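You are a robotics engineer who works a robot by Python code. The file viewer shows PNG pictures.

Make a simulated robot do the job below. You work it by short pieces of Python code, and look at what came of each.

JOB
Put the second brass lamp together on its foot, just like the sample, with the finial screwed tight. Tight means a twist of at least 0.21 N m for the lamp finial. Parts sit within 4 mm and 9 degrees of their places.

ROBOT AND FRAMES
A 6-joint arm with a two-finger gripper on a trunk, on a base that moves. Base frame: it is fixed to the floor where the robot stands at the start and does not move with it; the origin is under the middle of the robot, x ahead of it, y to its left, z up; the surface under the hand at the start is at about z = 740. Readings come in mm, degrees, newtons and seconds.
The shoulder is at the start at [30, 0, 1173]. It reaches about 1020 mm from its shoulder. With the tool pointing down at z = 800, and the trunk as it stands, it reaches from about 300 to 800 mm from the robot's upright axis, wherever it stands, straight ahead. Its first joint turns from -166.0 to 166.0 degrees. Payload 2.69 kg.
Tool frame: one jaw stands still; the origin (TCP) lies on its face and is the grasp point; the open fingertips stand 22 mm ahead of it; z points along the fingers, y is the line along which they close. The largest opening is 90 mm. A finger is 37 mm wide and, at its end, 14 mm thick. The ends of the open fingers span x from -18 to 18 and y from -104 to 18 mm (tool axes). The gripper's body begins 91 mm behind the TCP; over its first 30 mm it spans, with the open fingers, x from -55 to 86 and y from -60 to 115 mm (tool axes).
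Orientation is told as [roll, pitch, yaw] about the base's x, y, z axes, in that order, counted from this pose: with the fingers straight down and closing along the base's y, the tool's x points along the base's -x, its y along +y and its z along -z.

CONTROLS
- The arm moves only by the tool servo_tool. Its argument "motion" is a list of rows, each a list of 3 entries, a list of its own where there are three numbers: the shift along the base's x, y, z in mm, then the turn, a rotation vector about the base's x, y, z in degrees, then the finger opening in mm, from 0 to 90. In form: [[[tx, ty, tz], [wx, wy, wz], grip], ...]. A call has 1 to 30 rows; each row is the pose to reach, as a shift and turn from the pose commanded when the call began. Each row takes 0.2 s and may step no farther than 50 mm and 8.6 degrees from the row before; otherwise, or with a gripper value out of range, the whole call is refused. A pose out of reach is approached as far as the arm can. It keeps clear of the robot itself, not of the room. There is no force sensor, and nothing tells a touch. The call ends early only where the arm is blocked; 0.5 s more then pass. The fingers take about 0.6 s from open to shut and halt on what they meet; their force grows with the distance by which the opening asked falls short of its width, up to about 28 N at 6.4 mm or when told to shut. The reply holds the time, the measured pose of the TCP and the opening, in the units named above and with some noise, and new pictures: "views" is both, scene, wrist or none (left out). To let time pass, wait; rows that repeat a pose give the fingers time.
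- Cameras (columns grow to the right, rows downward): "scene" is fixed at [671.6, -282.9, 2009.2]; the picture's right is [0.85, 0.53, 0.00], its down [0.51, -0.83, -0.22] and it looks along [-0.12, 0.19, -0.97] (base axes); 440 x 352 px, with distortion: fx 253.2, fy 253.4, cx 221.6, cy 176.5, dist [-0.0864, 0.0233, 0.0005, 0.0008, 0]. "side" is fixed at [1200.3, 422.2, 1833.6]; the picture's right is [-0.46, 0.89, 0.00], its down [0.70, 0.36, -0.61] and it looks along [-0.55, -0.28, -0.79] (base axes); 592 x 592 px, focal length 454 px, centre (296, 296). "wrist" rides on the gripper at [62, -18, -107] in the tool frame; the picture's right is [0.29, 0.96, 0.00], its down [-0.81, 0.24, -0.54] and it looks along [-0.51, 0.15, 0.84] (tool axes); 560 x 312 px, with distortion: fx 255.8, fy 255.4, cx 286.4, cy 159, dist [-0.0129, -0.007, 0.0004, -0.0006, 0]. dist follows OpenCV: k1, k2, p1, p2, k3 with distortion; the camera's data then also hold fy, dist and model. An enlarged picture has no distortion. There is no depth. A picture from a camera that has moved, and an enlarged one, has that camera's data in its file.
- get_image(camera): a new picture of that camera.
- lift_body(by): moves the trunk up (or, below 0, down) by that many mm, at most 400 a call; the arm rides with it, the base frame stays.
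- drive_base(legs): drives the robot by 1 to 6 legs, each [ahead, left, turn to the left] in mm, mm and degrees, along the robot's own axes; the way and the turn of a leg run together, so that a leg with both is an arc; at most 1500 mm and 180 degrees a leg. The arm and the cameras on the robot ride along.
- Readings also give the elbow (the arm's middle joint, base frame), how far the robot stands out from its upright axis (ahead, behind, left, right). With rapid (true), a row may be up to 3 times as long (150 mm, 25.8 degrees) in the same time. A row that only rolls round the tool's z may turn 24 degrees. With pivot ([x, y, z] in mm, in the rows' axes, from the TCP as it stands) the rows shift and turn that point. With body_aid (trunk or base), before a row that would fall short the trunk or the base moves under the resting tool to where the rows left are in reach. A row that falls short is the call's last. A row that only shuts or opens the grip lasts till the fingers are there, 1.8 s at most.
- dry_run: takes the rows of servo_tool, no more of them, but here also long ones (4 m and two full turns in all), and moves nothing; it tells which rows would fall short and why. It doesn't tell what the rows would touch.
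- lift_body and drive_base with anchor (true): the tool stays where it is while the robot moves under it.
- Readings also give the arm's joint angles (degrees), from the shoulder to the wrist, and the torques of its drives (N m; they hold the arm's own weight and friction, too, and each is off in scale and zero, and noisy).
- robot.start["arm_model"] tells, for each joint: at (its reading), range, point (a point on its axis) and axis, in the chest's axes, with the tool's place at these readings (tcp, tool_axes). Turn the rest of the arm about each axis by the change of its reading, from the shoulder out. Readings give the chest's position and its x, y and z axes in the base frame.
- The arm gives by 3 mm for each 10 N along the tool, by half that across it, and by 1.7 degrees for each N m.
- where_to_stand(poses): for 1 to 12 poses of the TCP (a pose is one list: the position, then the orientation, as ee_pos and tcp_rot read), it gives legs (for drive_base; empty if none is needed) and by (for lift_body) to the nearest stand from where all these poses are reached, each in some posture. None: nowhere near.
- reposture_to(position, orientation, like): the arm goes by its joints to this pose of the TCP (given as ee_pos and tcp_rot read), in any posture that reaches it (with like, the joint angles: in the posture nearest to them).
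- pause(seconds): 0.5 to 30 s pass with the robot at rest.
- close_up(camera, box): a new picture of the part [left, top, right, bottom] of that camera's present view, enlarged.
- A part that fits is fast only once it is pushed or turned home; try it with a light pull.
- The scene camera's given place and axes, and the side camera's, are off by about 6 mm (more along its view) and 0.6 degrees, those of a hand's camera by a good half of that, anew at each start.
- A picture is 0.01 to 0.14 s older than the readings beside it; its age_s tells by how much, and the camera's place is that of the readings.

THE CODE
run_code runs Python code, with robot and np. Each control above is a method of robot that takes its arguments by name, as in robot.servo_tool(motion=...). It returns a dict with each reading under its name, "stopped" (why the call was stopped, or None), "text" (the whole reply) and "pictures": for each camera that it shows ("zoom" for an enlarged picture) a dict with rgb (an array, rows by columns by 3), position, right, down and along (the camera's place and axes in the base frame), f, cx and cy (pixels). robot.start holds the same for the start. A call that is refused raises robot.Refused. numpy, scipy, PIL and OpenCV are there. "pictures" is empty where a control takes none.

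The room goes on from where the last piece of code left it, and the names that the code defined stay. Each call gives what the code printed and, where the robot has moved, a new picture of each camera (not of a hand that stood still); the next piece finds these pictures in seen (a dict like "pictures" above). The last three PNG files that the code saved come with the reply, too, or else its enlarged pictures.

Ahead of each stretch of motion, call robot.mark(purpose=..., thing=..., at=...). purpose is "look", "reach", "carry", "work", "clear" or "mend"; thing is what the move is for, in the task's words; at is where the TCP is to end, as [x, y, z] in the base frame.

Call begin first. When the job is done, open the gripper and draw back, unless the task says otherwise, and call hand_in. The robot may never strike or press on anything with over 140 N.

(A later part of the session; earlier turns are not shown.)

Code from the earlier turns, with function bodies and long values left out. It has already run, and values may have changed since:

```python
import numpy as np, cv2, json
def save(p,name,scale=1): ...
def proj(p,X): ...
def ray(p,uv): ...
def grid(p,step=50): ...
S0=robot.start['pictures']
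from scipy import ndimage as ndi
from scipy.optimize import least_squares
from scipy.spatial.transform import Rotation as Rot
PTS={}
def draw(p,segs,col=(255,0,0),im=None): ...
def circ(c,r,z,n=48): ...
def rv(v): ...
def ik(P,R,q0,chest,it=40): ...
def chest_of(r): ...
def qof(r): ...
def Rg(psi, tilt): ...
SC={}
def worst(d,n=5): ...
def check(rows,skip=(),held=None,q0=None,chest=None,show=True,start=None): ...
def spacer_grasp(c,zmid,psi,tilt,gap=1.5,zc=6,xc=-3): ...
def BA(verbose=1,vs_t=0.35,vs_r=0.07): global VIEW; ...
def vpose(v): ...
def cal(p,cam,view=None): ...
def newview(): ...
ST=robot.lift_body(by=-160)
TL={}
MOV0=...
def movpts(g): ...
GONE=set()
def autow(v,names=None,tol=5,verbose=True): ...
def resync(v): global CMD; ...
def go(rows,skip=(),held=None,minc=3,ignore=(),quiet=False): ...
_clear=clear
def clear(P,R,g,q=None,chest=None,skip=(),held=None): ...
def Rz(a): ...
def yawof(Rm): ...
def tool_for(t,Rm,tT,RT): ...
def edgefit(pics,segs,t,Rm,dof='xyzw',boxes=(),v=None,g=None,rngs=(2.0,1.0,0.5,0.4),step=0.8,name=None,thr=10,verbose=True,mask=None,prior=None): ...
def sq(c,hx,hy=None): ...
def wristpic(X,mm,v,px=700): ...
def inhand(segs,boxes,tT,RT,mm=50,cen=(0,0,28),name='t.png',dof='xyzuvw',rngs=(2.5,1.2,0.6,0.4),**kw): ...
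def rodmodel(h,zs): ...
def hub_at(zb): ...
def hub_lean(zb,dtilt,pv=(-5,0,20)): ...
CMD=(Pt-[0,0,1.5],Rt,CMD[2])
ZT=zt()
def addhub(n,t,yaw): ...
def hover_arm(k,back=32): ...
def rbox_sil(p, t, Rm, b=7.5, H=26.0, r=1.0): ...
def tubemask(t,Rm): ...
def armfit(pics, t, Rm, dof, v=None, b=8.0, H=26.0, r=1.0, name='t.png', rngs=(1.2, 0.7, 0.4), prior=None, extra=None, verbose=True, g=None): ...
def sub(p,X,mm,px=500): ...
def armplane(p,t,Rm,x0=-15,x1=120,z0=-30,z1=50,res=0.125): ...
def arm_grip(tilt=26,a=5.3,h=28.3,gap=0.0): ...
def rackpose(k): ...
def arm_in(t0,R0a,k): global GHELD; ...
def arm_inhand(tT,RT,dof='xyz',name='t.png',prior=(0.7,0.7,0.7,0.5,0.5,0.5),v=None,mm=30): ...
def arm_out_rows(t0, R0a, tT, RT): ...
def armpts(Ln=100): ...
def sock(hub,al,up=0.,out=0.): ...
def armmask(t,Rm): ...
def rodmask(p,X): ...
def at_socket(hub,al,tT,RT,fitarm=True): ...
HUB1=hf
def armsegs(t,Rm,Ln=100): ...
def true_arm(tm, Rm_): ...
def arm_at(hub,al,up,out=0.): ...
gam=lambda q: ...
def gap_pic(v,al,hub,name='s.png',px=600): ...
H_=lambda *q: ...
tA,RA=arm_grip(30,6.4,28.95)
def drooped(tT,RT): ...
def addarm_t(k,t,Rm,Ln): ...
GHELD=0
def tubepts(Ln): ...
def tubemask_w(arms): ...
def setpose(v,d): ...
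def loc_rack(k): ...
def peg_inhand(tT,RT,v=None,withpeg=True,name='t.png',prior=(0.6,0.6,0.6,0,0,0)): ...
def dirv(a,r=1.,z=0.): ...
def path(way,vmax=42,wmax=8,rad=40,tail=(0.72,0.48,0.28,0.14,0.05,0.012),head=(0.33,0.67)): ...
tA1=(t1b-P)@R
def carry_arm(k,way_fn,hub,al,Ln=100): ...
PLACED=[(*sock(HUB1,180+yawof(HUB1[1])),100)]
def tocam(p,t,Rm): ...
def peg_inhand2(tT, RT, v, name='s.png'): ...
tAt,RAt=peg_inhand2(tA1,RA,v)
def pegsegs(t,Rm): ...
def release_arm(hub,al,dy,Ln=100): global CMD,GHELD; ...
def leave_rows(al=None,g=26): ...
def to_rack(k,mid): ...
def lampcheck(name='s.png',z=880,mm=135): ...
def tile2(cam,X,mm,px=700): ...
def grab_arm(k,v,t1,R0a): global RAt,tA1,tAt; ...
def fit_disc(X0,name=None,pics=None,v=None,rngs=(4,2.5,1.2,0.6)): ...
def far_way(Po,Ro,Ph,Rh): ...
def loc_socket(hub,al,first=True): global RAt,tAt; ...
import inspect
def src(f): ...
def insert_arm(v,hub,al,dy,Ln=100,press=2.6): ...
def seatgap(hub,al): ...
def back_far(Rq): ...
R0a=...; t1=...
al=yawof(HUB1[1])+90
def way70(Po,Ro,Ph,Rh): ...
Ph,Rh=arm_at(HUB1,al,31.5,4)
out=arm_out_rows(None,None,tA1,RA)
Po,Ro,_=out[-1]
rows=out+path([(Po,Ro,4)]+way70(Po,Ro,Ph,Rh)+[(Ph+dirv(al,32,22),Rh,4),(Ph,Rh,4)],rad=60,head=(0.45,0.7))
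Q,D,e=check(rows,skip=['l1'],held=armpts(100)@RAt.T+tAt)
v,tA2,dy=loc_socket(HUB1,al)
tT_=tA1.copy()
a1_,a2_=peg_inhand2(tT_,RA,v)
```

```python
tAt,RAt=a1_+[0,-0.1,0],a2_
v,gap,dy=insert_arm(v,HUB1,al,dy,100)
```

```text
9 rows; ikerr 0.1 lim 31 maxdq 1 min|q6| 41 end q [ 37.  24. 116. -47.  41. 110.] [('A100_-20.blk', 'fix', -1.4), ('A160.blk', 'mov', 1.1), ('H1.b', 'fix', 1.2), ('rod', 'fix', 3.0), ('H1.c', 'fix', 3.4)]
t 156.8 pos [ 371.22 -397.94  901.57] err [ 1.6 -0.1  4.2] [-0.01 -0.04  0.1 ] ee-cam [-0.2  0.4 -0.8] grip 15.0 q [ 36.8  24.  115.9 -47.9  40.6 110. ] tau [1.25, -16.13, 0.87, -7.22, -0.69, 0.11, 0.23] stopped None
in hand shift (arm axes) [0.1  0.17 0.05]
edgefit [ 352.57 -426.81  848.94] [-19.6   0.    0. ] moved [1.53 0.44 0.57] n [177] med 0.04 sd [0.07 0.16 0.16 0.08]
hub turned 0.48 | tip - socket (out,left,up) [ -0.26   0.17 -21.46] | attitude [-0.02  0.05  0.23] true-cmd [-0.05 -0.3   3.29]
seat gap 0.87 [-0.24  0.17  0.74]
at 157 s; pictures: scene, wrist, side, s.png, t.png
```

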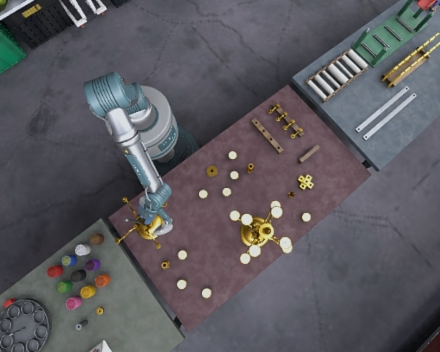

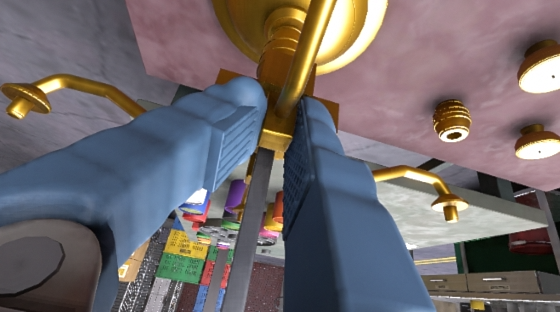

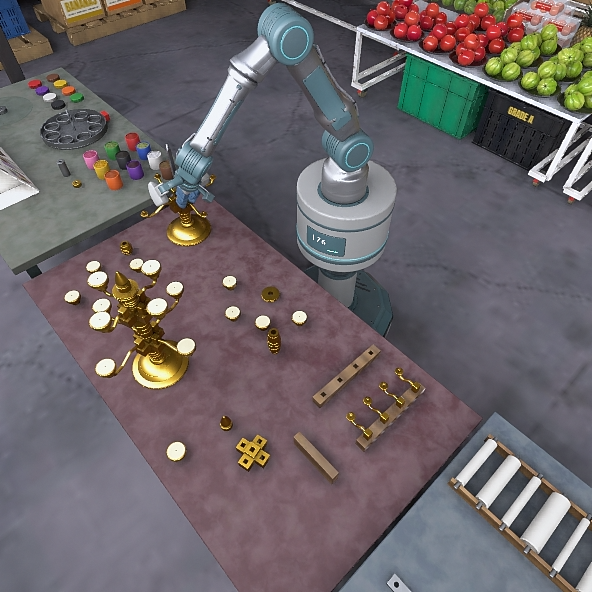

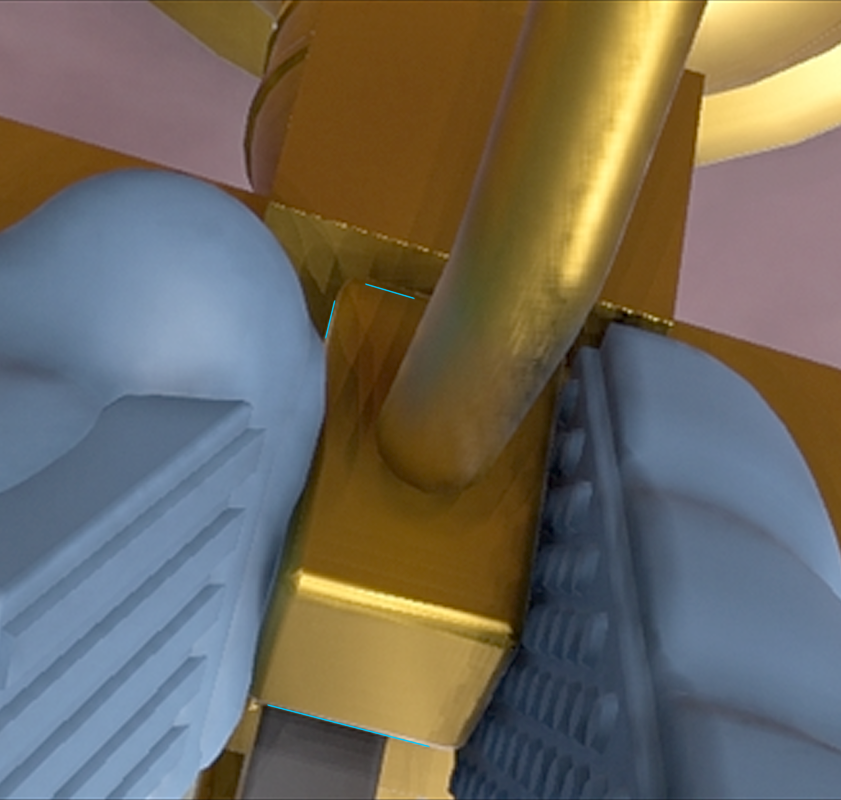

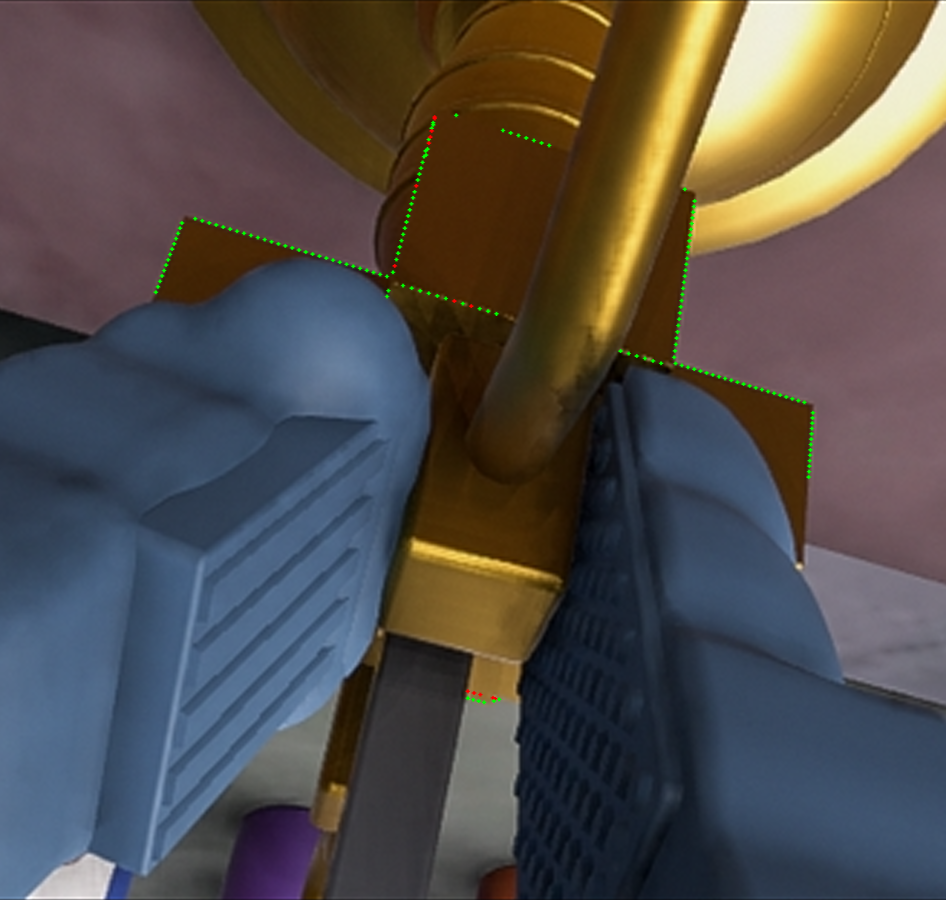

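```python
print(MOV0.shape);
m=movpts(45);
for z0 in range(-50,25,5):
    s=m[(m[:,2]>=z0)&(m[:,2]<z0+5)]
    if len(s): print(z0,s[:,1].max().round(1),s[:,1].min().round(1),s[:,0].min().round(1),s[:,0].max().round(1))
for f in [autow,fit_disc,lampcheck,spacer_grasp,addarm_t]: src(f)
q=wristpic(PTS['c7']-[0,0,16],36,v,800);save(q['rgb'],'s.png')
print({k:x for k,x in SC.items() if k.startswith('c1') or k.startswith('A')})
```

```text
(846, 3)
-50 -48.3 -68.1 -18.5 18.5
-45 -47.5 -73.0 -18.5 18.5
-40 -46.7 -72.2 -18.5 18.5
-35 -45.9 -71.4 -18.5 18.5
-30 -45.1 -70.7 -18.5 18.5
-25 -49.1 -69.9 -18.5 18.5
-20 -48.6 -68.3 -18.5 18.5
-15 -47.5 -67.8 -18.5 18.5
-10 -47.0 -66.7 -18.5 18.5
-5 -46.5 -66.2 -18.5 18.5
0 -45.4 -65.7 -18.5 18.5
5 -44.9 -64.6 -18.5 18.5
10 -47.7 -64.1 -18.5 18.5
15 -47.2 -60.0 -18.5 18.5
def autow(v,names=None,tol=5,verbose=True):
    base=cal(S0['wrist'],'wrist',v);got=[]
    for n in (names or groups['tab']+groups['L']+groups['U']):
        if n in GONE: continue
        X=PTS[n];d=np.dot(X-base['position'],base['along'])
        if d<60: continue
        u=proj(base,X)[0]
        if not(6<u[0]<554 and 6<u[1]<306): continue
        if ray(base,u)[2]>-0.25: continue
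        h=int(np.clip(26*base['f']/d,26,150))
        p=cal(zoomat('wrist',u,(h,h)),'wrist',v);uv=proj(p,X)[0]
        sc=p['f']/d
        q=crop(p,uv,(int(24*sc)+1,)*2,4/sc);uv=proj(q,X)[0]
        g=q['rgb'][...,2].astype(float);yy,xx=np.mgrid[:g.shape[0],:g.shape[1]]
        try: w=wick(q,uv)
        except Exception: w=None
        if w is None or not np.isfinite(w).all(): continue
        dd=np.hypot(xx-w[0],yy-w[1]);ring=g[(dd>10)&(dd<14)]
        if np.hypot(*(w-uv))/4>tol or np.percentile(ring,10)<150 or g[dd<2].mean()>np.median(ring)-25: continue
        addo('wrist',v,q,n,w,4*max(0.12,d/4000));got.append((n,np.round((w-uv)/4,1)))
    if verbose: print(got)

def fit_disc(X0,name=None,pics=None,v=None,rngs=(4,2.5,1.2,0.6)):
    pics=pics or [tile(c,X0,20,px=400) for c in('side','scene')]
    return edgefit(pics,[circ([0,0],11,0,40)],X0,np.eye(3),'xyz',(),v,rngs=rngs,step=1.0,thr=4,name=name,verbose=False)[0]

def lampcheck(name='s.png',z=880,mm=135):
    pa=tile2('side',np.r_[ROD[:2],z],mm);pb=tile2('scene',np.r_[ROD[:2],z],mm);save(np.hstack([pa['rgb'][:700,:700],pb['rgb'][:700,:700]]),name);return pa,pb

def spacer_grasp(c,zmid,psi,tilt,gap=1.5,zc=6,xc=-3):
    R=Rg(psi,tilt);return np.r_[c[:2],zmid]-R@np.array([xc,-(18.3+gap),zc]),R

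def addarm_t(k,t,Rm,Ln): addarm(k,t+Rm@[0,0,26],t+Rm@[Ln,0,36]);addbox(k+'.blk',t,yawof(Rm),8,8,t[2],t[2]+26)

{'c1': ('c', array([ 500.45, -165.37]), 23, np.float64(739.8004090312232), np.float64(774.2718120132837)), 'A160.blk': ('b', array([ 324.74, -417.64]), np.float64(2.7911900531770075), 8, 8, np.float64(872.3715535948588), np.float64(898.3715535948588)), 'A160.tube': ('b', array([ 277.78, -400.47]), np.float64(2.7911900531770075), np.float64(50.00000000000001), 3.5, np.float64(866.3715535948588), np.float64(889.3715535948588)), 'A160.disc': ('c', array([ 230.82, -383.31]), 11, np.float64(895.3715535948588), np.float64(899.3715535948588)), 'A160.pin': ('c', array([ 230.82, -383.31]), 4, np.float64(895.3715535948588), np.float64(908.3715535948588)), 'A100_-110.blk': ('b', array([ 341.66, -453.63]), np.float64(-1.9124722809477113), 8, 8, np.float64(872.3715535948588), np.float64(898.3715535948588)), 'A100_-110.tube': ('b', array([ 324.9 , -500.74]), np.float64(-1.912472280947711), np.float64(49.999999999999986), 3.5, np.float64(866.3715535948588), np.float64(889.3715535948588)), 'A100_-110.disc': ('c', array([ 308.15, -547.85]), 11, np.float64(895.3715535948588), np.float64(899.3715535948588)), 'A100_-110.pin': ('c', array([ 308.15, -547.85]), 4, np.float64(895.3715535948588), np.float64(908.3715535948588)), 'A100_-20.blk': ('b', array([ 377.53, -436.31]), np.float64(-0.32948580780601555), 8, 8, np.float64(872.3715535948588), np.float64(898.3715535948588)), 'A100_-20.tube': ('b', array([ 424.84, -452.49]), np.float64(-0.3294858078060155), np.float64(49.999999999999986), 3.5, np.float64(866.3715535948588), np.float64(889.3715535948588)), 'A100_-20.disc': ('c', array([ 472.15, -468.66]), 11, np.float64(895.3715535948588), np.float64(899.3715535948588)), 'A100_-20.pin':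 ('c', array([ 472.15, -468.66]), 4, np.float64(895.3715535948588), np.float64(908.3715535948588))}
at 157 s; pictures: s.png
```

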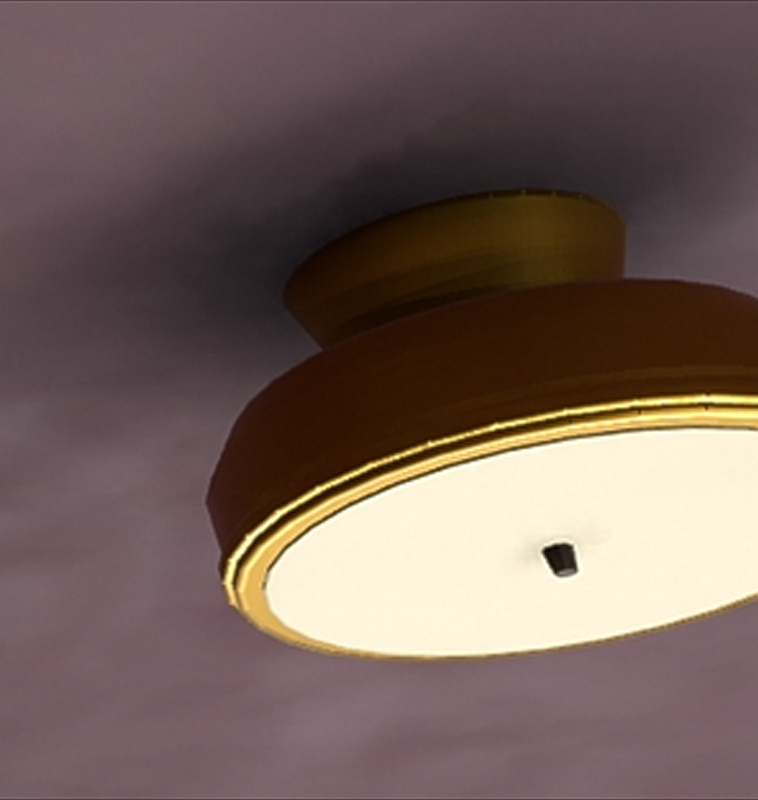

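```python
ims=[]
for key in ('A160','A100_-20'):
    c=SC[key+'.disc'][1];X0=np.r_[c,895.5]
    q=wristpic(X0+[0,0,2],18,v,700)
    ims.append(grid(draw(q,[circ(c,11,895.5,40),circ(c,3.7,907,24)],(0,200,255)))[:700,:700]);TL[key]=q;print(q['rgb'].shape)
ims=[np.pad(i,((0,700-i.shape[0]),(0,700-i.shape[1]),(0,0))) for i in ims]
save(np.hstack(ims),'s.png')
```

```text
(700, 614, 3)
(700, 735, 3)
at 157 s; pictures: s.png
```

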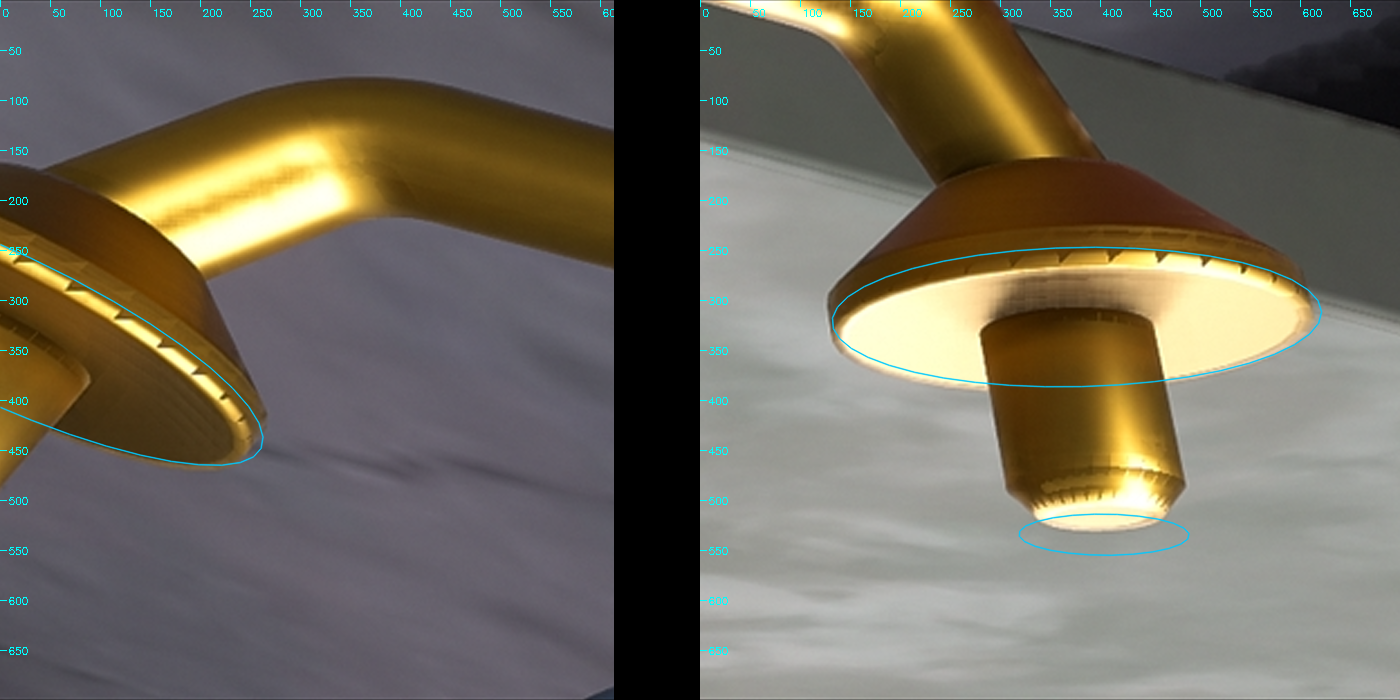

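```python
release_arm(HUB1,al,dy,100)
def cup_grasp(t,psi,tilt=12,gap=0.,zc=3.5):
    R=Rg(psi,tilt);return np.asarray(t,float)+[0,0,27.5]-R@np.array([0,-22.5-gap,zc]),R
def cup_t(k): return np.r_[PTS[k][:2],ZT]
def cup_hover(k,psi,tilt=12):
    P,R=cup_grasp(cup_t(k),psi,tilt,gap=4);return P+[0,0,36],R,58
Ph,Rh,_=cup_hover('c1',-115)
rows=path(leave_rows()+[(Ph+[-35,-50,140],Rg(-113,17),50),(Ph+[0,0,30],Rh,58),(Ph,Rh,58)],rad=55)
Q,D,e=check(rows);print(Q[::2].round(),worst(D,10))
```

```text
15 rows; ikerr 0.0 lim 31 maxdq 5 min|q6| 41 end q [ 14.  37. 106. -18.  41. 115.] [('A100_70.blk', 'fix', 1.0), ('A100_70.tube', 'fix', 5.5), ('A100_-20.blk', 'fix', 6.6), ('rod', 'fix', 9.3), ('c1', 'fix', 9.6)]
[[ 37.  24. 116. -48.  41. 110.]
 [ 34.  21. 115. -44.  45. 107.]
 [ 28.  20. 112. -34.  51. 105.]
 [ 21.  22. 107. -25.  54. 106.]
 [ 17.  27. 106. -19.  51. 110.]
 [ 15.  33. 106. -17.  45. 113.]
 [ 14.  36. 106. -18.  42. 115.]
 [ 14.  37. 106. -18.  41. 115.]] [('A100_70.blk', 'fix', 1.0), ('A100_70.tube', 'fix', 5.5), ('A100_-20.blk', 'fix', 6.6), ('rod', 'fix', 9.3), ('c1', 'fix', 9.6), ('A160.blk', 'mov', 9.7), ('A100_70.blk', 'mov', 9.8), ('sample.L1', 'mount', 10.5), ('H1.b', 'fix', 13.0), ('A100_70.tube', 'mov', 14.3)]
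at 158 s; pictures: scene, wrist, side
```

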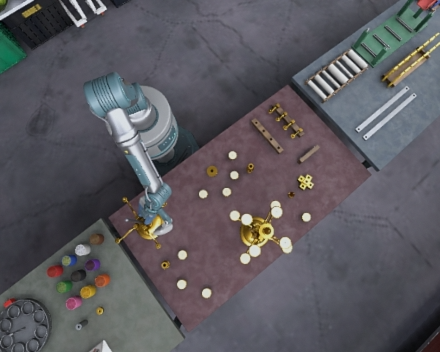

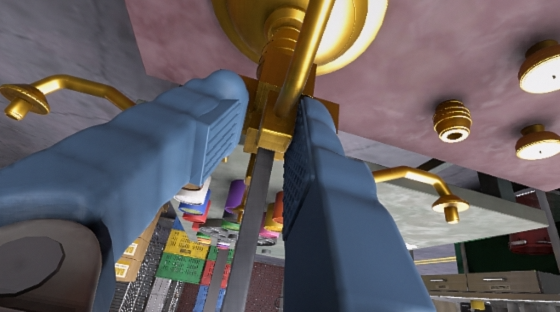

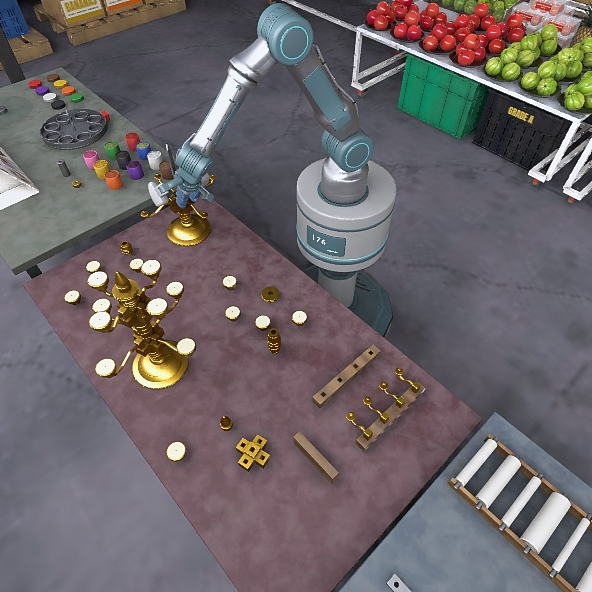

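```python
ch=chest_of(ST);q0=qof(ST)
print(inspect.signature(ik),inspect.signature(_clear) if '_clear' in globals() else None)
for k in ['c1','c2','c3','c4','c7','c8','c6']:
    s=k+': '
    for psi in range(-200,101,20):
        P,R=cup_grasp(cup_t(k),psi)
        D=clear(P,R,58,skip=[k]);D={a:b for a,b in D.items() if a[0]!='table'}
        s+='%d:%d '%(psi,min(D.values()))
    print(s)
for t_,Rm,Ln in PLACED:
    tp=t_+Rm@[100.7,0,23.6];s='pin %d: '%yawof(Rm)
    for psi in range(-200,101,20):
        P,R=cup_grasp(tp,psi);D=clear(P,R,58);D={a:b for a,b in D.items() if a[0]=='rod'}
        s+='%d:%d '%(psi,min(D.values()) if D else 99)
    print(s,tp)
```

```text
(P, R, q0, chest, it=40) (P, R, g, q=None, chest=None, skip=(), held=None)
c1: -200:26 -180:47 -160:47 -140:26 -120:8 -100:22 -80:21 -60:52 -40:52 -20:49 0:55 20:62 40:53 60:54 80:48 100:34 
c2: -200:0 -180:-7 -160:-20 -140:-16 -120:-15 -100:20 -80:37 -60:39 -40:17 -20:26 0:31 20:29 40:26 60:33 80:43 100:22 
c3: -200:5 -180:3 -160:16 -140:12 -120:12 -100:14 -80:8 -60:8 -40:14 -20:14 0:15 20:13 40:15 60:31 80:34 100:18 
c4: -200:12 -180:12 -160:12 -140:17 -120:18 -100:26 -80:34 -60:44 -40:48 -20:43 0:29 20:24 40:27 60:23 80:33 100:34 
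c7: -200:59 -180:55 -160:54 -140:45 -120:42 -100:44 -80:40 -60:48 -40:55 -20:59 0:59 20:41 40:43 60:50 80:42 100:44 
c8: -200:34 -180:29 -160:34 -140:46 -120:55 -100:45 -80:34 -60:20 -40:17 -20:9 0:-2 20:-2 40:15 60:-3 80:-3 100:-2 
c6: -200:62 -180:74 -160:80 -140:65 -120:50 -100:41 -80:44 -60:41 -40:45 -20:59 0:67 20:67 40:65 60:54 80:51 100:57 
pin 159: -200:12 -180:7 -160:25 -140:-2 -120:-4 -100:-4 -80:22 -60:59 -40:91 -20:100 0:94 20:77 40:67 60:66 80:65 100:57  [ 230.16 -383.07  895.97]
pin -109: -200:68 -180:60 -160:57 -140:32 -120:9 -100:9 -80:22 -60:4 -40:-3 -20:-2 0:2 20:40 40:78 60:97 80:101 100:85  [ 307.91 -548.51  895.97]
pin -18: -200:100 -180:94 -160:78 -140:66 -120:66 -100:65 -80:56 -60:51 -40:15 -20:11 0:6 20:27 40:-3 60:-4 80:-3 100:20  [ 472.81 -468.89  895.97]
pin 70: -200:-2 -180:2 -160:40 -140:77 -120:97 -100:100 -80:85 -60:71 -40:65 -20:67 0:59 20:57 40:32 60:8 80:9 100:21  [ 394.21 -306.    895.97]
at 158 s; pictures: none, as the robot has not moved
```

```python
Ph,Rh,_=cup_hover('c8',-128)
rows=path(leave_rows()+[(np.array([500,-415,965.]),Rg(-120,18),48),(Ph+[0,4,75],Rh,58),(Ph,Rh,58)],rad=55)
Q,D,e=check(rows);print(Q[::2].round(),worst(D,10))
robot.mark(purpose='reach',thing='cup',at=[float(x) for x in cup_grasp(cup_t('c8'),-128)[0]])
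go(rows,ignore=[('A100_70.blk','fix')],minc=4)
v=newview();q=wristpic(cup_t('c8')+[0,0,22],36,v,900)
save(grid(draw(q,[circ(PTS['c8'][:2],20.3,ZT+28.5,48),circ(PTS['c8'][:2],12,ZT,48)],(0,200,255))),'s.png')
```

```text
15 rows; ikerr 0.0 lim 31 maxdq 10 min|q6| 41 end q [ 37.  64.  50. -13.  67.  97.] [('A100_70.blk', 'fix', 1.0), ('A100_70.tube', 'fix', 5.5), ('A100_-20.blk', 'fix', 6.8), ('rod', 'fix', 9.4), ('c8', 'fix', 9.6)]
[[ 37.  24. 116. -48.  41. 110.]
 [ 34.  21. 115. -43.  45. 107.]
 [ 34.  26.  99. -30.  54.  98.]
 [ 35.  38.  79. -20.  63.  95.]
 [ 36.  52.  60. -14.  69.  95.]
 [ 36.  61.  50. -13.  70.  96.]
 [ 37.  63.  50. -13.  67.  97.]
 [ 37.  64.  50. -13.  67.  97.]] [('A100_70.blk', 'fix', 1.0), ('A100_70.tube', 'fix', 5.5), ('A100_-20.blk', 'fix', 6.8), ('rod', 'fix', 9.4), ('c8', 'fix', 9.6), ('A100_70.blk', 'mov', 9.8), ('A160.blk', 'mov', 9.9), ('H1.b', 'fix', 13.2), ('A100_70.tube', 'mov', 14.3), ('H1.c', 'fix', 15.6)]
15 rows; ikerr 0.0 lim 31 maxdq 10 min|q6| 41 end q [ 37.  64.  50. -13.  67.  97.] [('A100_70.blk', 'fix', 1.0), ('A100_70.tube', 'fix', 5.5), ('A100_-20.blk', 'fix', 6.8), ('rod', 'fix', 9.4), ('c8', 'fix', 9.6)]
t 160.9 pos [ 594.86 -481.62  804.8 ] err [ 1.8 -1.6 -1.9] [-0.53 -0.15  0.38] ee-cam [-1.4  1.8 -1. ] grip 58.1 q [ 36.5  62.8  52.4 -13.6  65.1  97.1] tau [0.63, -33.8, 0.85, -9.99, -0.47, -0.17, 0.18] stopped None
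at 161 s; pictures: scene, wrist, side, s.png
```

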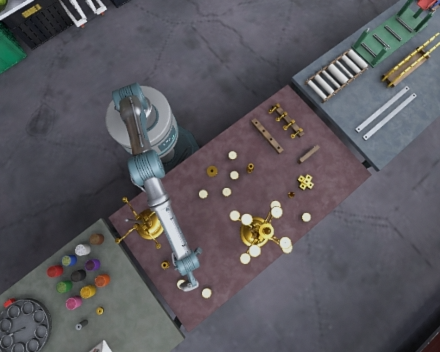

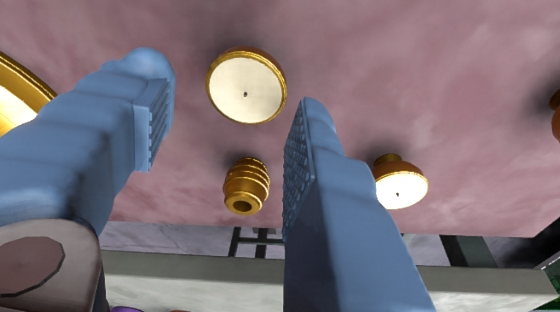

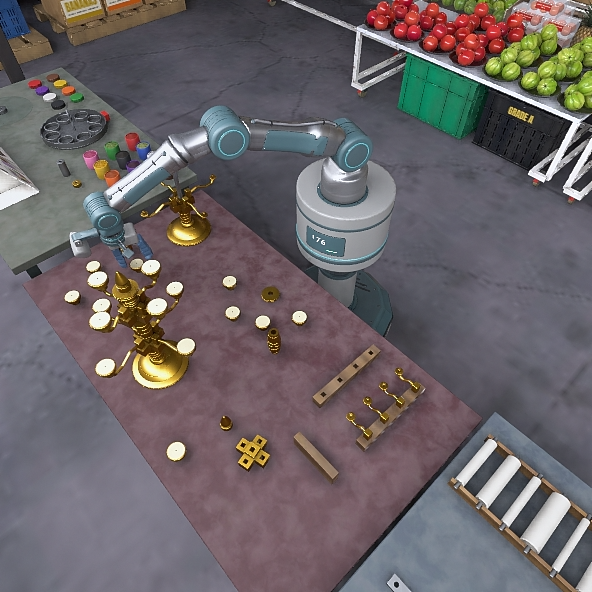

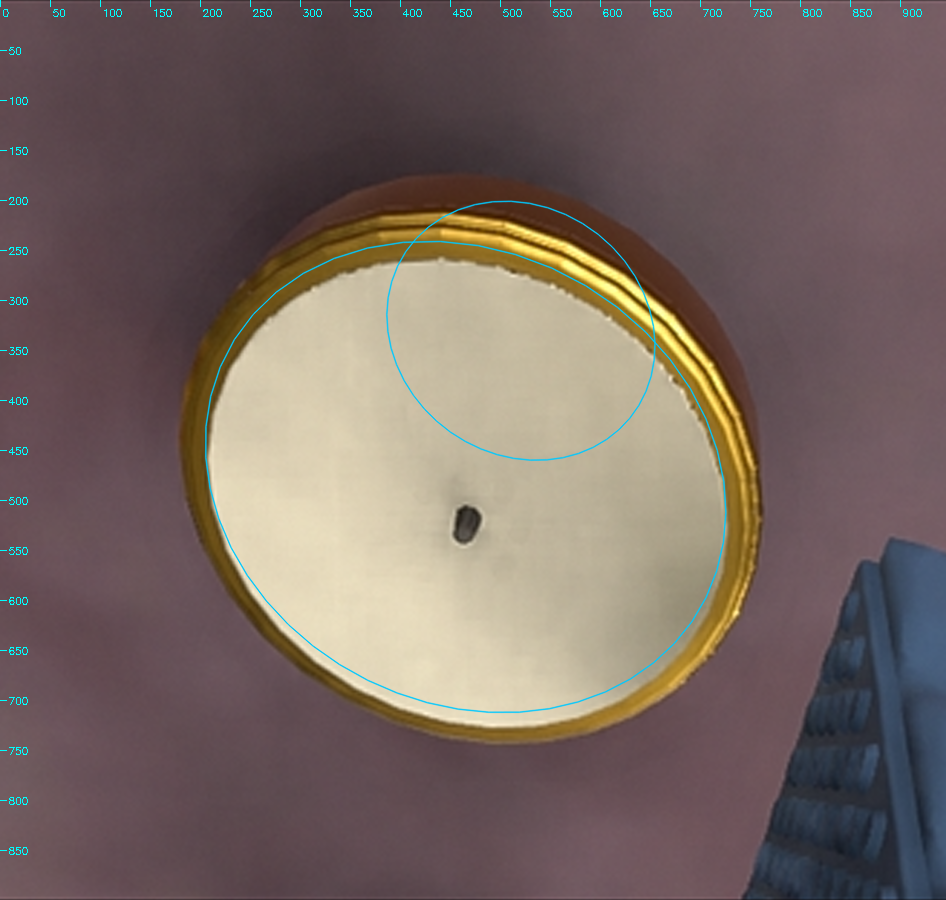

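```python
autow(v);BA(0);P,R=vpose(v);print(P-CMD[0],PTS['c8'],PTS['c7'])
def waxpts(q,c,Rm,r0=20.0,n=120,rng=2.5):
    b=cv2.GaussianBlur(np.asarray(q['rgb'])[...,2].astype(np.float32),(0,0),1.0);out=[]
    rs=np.linspace(r0-rng,r0+rng,81)
    for a in np.linspace(0,2*np.pi,n,endpoint=False):
        X=c+np.outer(rs,Rm@[np.cos(a),np.sin(a),0]);u=proj(q,X)
        if (u<2).any() or (u[:,0]>b.shape[1]-3).any() or (u[:,1]>b.shape[0]-3).any(): continue
        s=ndi.map_coordinates(b,[u[:,1],u[:,0]],order=1);g=-np.gradient(s);i=np.argmax(g)
        if i<4 or i>76 or g[i]<2.5: continue
        w=np.clip(g[i-4:i+5],0,None);j=(w*np.arange(i-4,i+5)).sum()/w.sum()
        out.append(proj(q,c+np.interp(j,np.arange(81),rs)*(Rm@[np.cos(a),np.sin(a),0]))[0])
    return np.array(out)
def circfit(q,uv,c0,Rm,r,free='xyz',prior=None):
    D=np.array([ray(q,u) for u in uv]);o=np.array(q['position']);idx=['xyzruv'.index(k) for k in free]
    def un(x):
        p=np.zeros(6);p[idx]=x;return c0+p[:3],r+p[3],Rm@rv(np.radians([p[4],p[5],0]))
    def f(x):
        c,rr,Rr=un(x);n=Rr[:,2];X=o+D*(((c-o)@n)/(D@n))[:,None];e=np.linalg.norm(X-c,axis=1)-rr
        return e if prior is None else np.r_[e,0.1*x/np.array(prior)]
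    s=least_squares(f,np.zeros(len(idx)),loss='cauchy',f_scale=0.15);return (*un(s.x),np.median(np.abs(s.fun[:len(D)])))
q=wristpic(cup_t('c8')+[0,0,22],36,v,900)
for h in (29,30,31):
    c0=np.r_[PTS['c8'][:2],ZT+h];uv=waxpts(q,c0,np.eye(3));c,r,_,m=circfit(q,uv,c0,np.eye(3),20.,'xyr');print(h,c-c0,r,m,len(uv))
c,r,Rr,m=circfit(q,uv,c0,np.eye(3),20.,'xyruv');print(c-c0,r,np.degrees(Rot.from_matrix(Rr).as_rotvec()),m)
q7=wristpic(cup_t('c7')+[0,0,18],36,v,900);c7=PTS['c7'][:2]
im1=draw(q,[circ(c[:2],r,c[2],48),circ(c[:2],22.5,ZT+29,48),circ(c[:2],22.5,ZT+26,48)],(0,200,255))
im2=draw(q7,[circ(c7,r,ZT+30,48),circ(c7,22.5,ZT+29,48),circ(c7,22.5,ZT+26,48),circ(c7,12,ZT,48)],(0,200,255))
save(np.hstack([np.asarray(im1['rgb'] if isinstance(im1,dict) else im1)[:880,:880],np.asarray(im2['rgb'] if isinstance(im2,dict) else im2)[:880,:880]]),'s.png')
```

```text
[('c7', array([ 0.7, -0. ]))]
[ 0.83 -0.64 -2.49] [ 571.96 -464.34  772.2 ] [ 641.69 -578.86  772.2 ]
29 [-0.94 -1.18  0.  ] 20.337965721177955 0.03409338734505418 120
30 [-0.51 -0.71  0.  ] 20.17712474503601 0.033458774253789514 112
31 [-0.07 -0.26  0.  ] 20.01554306952318 0.03256139786036094 120
[-0.05 -0.24  0.  ] 19.98859728229034 [-0.19  0.25  0.  ] 0.03156497436017247
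at 161 s; pictures: s.png
```

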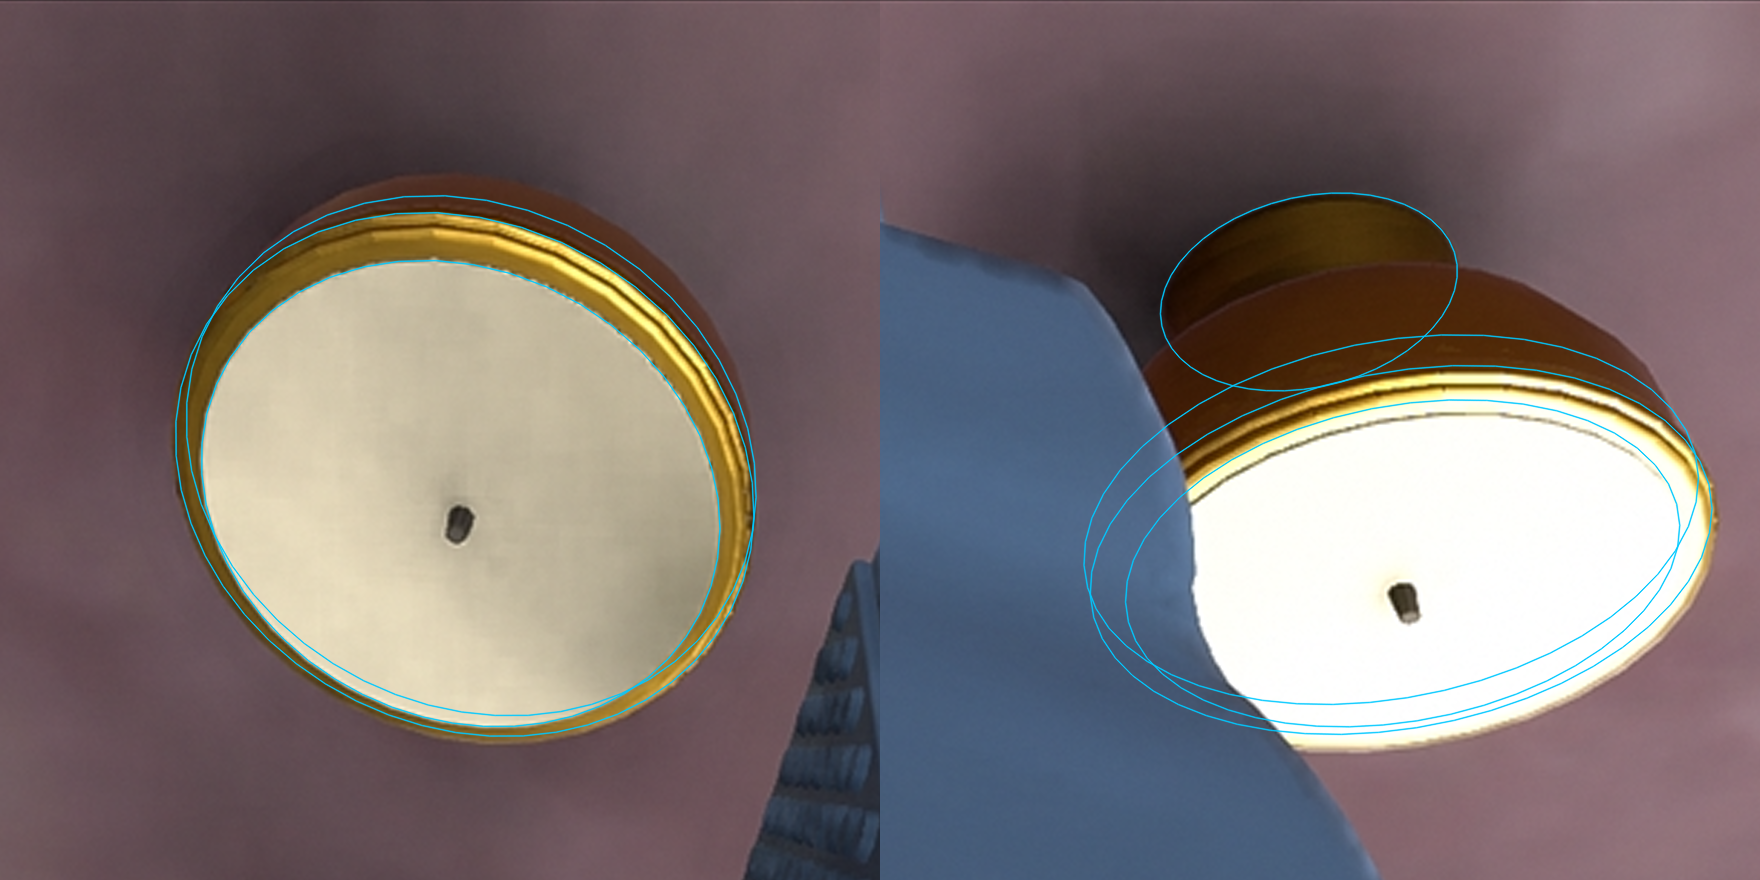

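```python
def cup_grasp(t,psi,tilt=12,gap=0.,zc=4.0):
    R=Rg(psi,tilt);return np.asarray(t,float)+[0,0,28.3]-R@np.array([0,-22.5-gap,zc]),R
def fitwax(v,t0,Rm=np.eye(3),free='xyz',name='s.png',rng=3.5,prior=None):
    c=t0+Rm@[0,0,31];q=wristpic(t0+Rm@[0,0,24],34,v,800)
    for rg in (rng,1.5):
        uv=waxpts(q,c,Rm,rng=rg);c,_,Rm,m=circfit(q,uv,c,Rm,20.,free,prior)
    t=c-Rm@[0,0,31]
    im=draw(q,[circ([0,0],r,h,48)@Rm.T+t for r,h in((20,31),(12,0))],(0,200,255))
    if name: save(im,name)
    print('wax n',len(uv),'med %.2f'%m,'moved',t-t0,'tilt',np.degrees(Rot.from_matrix(Rm).as_rotvec()));return t,Rm
def loc_cup(k):
    v=newview();t,_=fitwax(v,cup_t(k));cpos=cal(S0['wrist'],'wrist',v)['position']
    setpose(v,np.array([0,0,t[2]-ZT]));t[2]=ZT;print('true-cmd',vpose(v)[0]-CMD[0]);return v,t
def grab_cup(k,v,t,psi,tilt=12):
    global GHELD,tC,RC
    resync(v);Pq,Rq=cup_grasp(t,psi,tilt);ey=Rq[:,1];up=np.array([0,0,1.]);o=CMD[0]-Pq;h=o[2];lat=o-h*up
    rows=[(Pq+h*0.8*up+0.5*lat+1.6*ey,Rq,57),(Pq+h*0.5*up+2.6*ey,Rq,56),(Pq+h*0.22*up+2*ey,Rq,55),(Pq+2*up+1.1*ey,Rq,53),(Pq+0.3*ey,Rq,50),(Pq+0.2*ey,Rq,45),(Pq+0.2*ey,Rq,34)]
    GHELD=45;go(rows,skip=[k],minc=3);GONE.add(k);SC.pop(k)
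    v=newview();t1,R1=fitwax(v,t,free='xyzuv',prior=[2,2,2,2,2]);setpose(v,np.array([0,0,t1[2]-ZT]));t1[2]=ZT
    P,R=vpose(v);tC,RC=(t1-P)@R,R.T@R1;print('rim centre in tool',tC+RC@[0,0,28.3]);resync(v);return v
t,_=fitwax(v,cup_t('c8'),name=None);setpose(v,np.array([0,0,t[2]-ZT]));t[2]=ZT
v=grab_cup('c8',v,t,-128)
```

```text
wax n 120 med 0.03 moved [-0.02 -0.19  0.13] tilt [0. 0. 0.]
7 rows; ikerr 0.1 lim 49 maxdq 2 min|q6| 63 end q [ 37.  65.  52. -13.  63.  98.] [('table', 'fix', 7.0), ('table', 'mov', 10.6), ('spA', 'fix', 51.7), ('A100_-20.disc', 'mov', 59.6), ('A100_-20.tube', 'mov', 62.3)]
t 163.8 pos [ 591.06 -478.17  773.18] err [ 0.7 -0.3  1.2] [ 0.29 -0.03 -0.31] ee-cam [-0.4 -0.  -0.6] grip 42.3 q [ 36.6  64.9  53.  -13.3  63.   97.9] tau [0.72, -33.77, 1.05, -11.07, -0.56, 0.01, 0.13] stopped None
wax n 120 med 0.03 moved [ 1.48 -1.25  1.57] tilt [-0.2   0.12  0.  ]
rim centre in tool [ -0.29 -21.39   3.42]
at 164 s; pictures: scene, wrist, side, s.png
```

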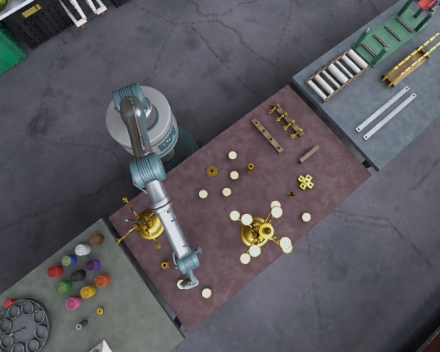

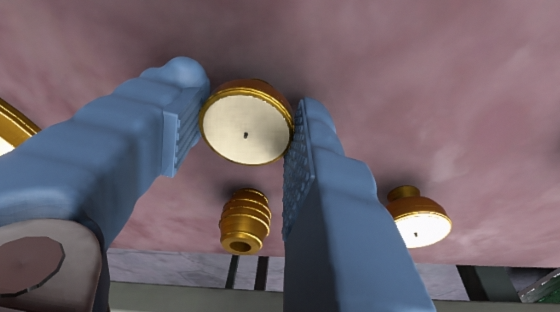

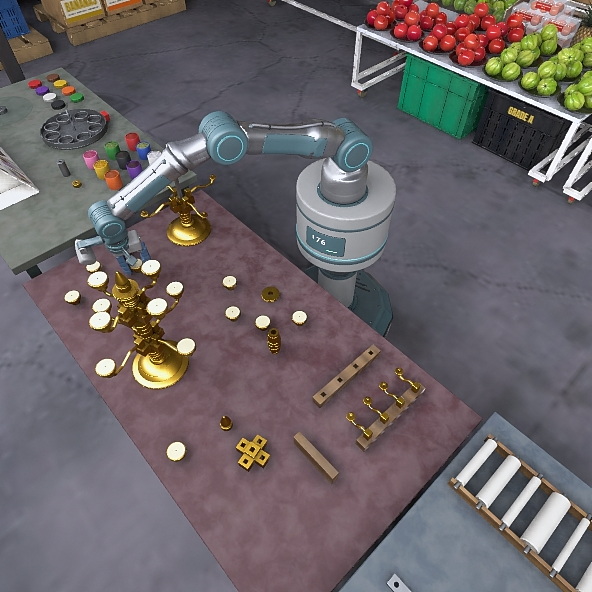

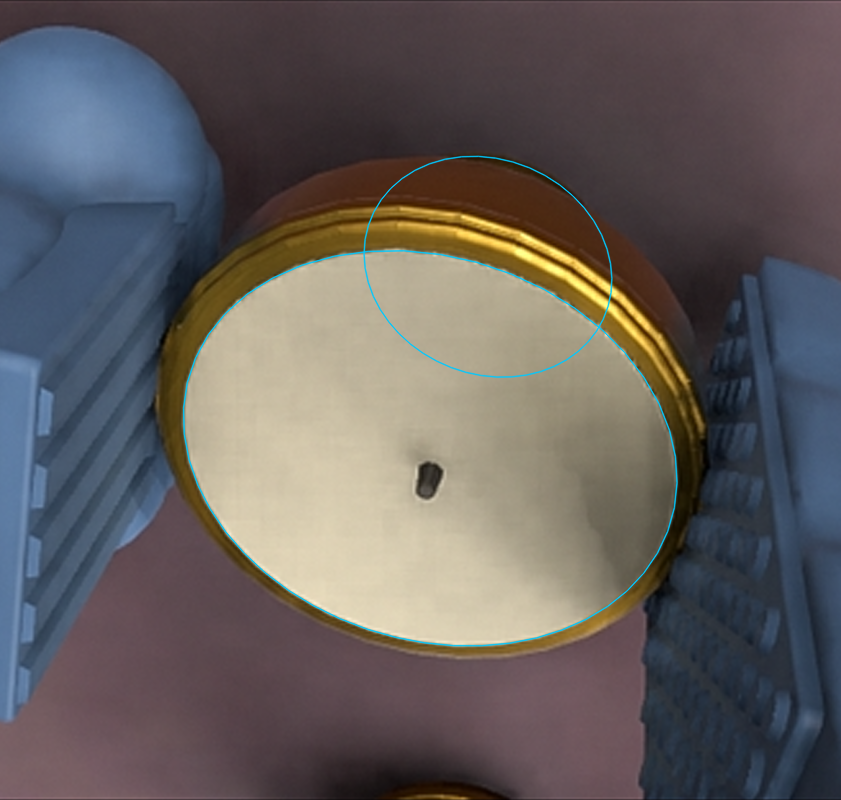

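```python
def cup_pts(): return np.vstack([circ([0,0],r,h,16) for r,h in((12,0),(19,17),(22.5,27),(22.5,31))])
def cup_at(t,psi):
    # tool pose that puts the held cup upright with its bottom centre at t
    Rm=Rz(psi)@Rg(0,TILT)@RC;z=Rm[:,2];ax=np.cross(z,[0,0,1]);Rm=rv(ax)@Rm
    return tool_for(t,Rm,tC,RC)
TILT=12
def pin_of(i):
    t_,Rm,Ln=PLACED[i];return t_+Rm@[Ln+0.7,0,23.6]
def carry_cup(i,psi,mid,minc=5,dry=False,ignore=()):
    tp=pin_of(i);Ph,Rh=cup_at(tp+[0,0,19],psi);Pc,Rc=CMD[:2]
    rows=path([(Pc,Rc,34),(Pc+[0,0,50],Rc,34)]+[(np.array(p,float),Rg(a,TILT),34) for p,a in mid]+[(Ph+[0,0,22],Rh,34),(Ph,Rh,34)],rad=60,head=(0.2,0.5,0.8))
    held=cup_pts()@RC.T+tC
    if dry: Q,D,e=check(rows,held=held);print(Q[::2].round(),worst(D,10));return
    robot.mark(purpose='carry',thing='cup',at=[float(x) for x in cup_at(tp,psi)[0]])
    go(rows,held=held,ignore=[('table','held')]+list(ignore),minc=minc)
mid=[((570,-510,915),-136),((490,-555,975),-146)]
carry_cup(1,-158,mid,dry=True)
```

```text
17 rows; ikerr 0.1 lim 33 maxdq 7 min|q6| 63 end q [ 59.  39.  76. -12.  67. 104.] [('table', 'held', 8.2), ('A100_-110.pin', 'held', 9.8), ('table', 'fix', 14.4), ('A100_-110.disc', 'held', 15.6), ('table', 'mov', 18.3)]
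[[ 37.  65.  53. -13.  63.  98.]
 [ 37.  64.  52. -13.  66.  97.]
 [ 38.  60.  47. -12.  74.  98.]
 [ 42.  57.  44. -12.  81.  99.]
 [ 47.  52.  49. -12.  81. 101.]
 [ 52.  44.  63. -12.  75. 103.]
 [ 58.  39.  73. -12.  71. 103.]
 [ 59.  39.  75. -12.  68. 104.]
 [ 59.  39.  76. -12.  67. 104.]] [('table', 'held', 8.2), ('A100_-110.pin', 'held', 9.8), ('table', 'fix', 14.4), ('A100_-110.disc', 'held', 15.6), ('table', 'mov', 18.3), ('A100_-110.pin', 'fix', 23.6), ('A100_-20.disc', 'mov', 25.4), ('A100_-110.tube', 'held', 25.6), ('A100_-110.disc', 'fix', 26.2), ('A100_-20.pin', 'mov', 26.8)]
at 164 s; pictures: none, as the robot has not moved
```

```python
carry_cup(1,-158,mid)
v=newview();P,R=vpose(v)
t1,R1=fitwax(v,P+R@tC,R@RC,free='xyzuv',prior=[2,2,2,2,2],name=None)
tC,RC=(t1-P)@R,R.T@R1
tp=pin_of(1);q=wristpic(tp+[0,0,8],30,v,900)
save(grid(draw(q,[circ(tp[:2],11,tp[2]-0.5,48),circ(tp[:2],3.7,tp[2],24),circ([0,0],12,0,48)@R1.T+t1],(0,200,255))),'s.png')
```

```text
17 rows; ikerr 0.1 lim 33 maxdq 7 min|q6| 63 end q [ 59.  39.  76. -12.  67. 104.] [('table', 'held', 8.2), ('A100_-110.pin', 'held', 9.8), ('table', 'fix', 14.4), ('A100_-110.disc', 'held', 15.6), ('table', 'mov', 18.3)]
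t 167.6 pos [ 315.17 -568.2   949.81] err [-1.7 -0.2  3.3] [0.14 0.14 0.06] ee-cam [-0.2 -0.  -1.8] grip 42.3 q [ 59.   38.3  76.8 -12.5  67.5 104. ] tau [0.49, -27.63, 0.41, -10.74, -0.48, 0.0, 0.15] stopped None
wax n 120 med 0.03 moved [ 0.12 -0.    0.08] tilt [ -0.02   0.26 -29.64]
at 168 s; pictures: scene, wrist, side, s.png
```

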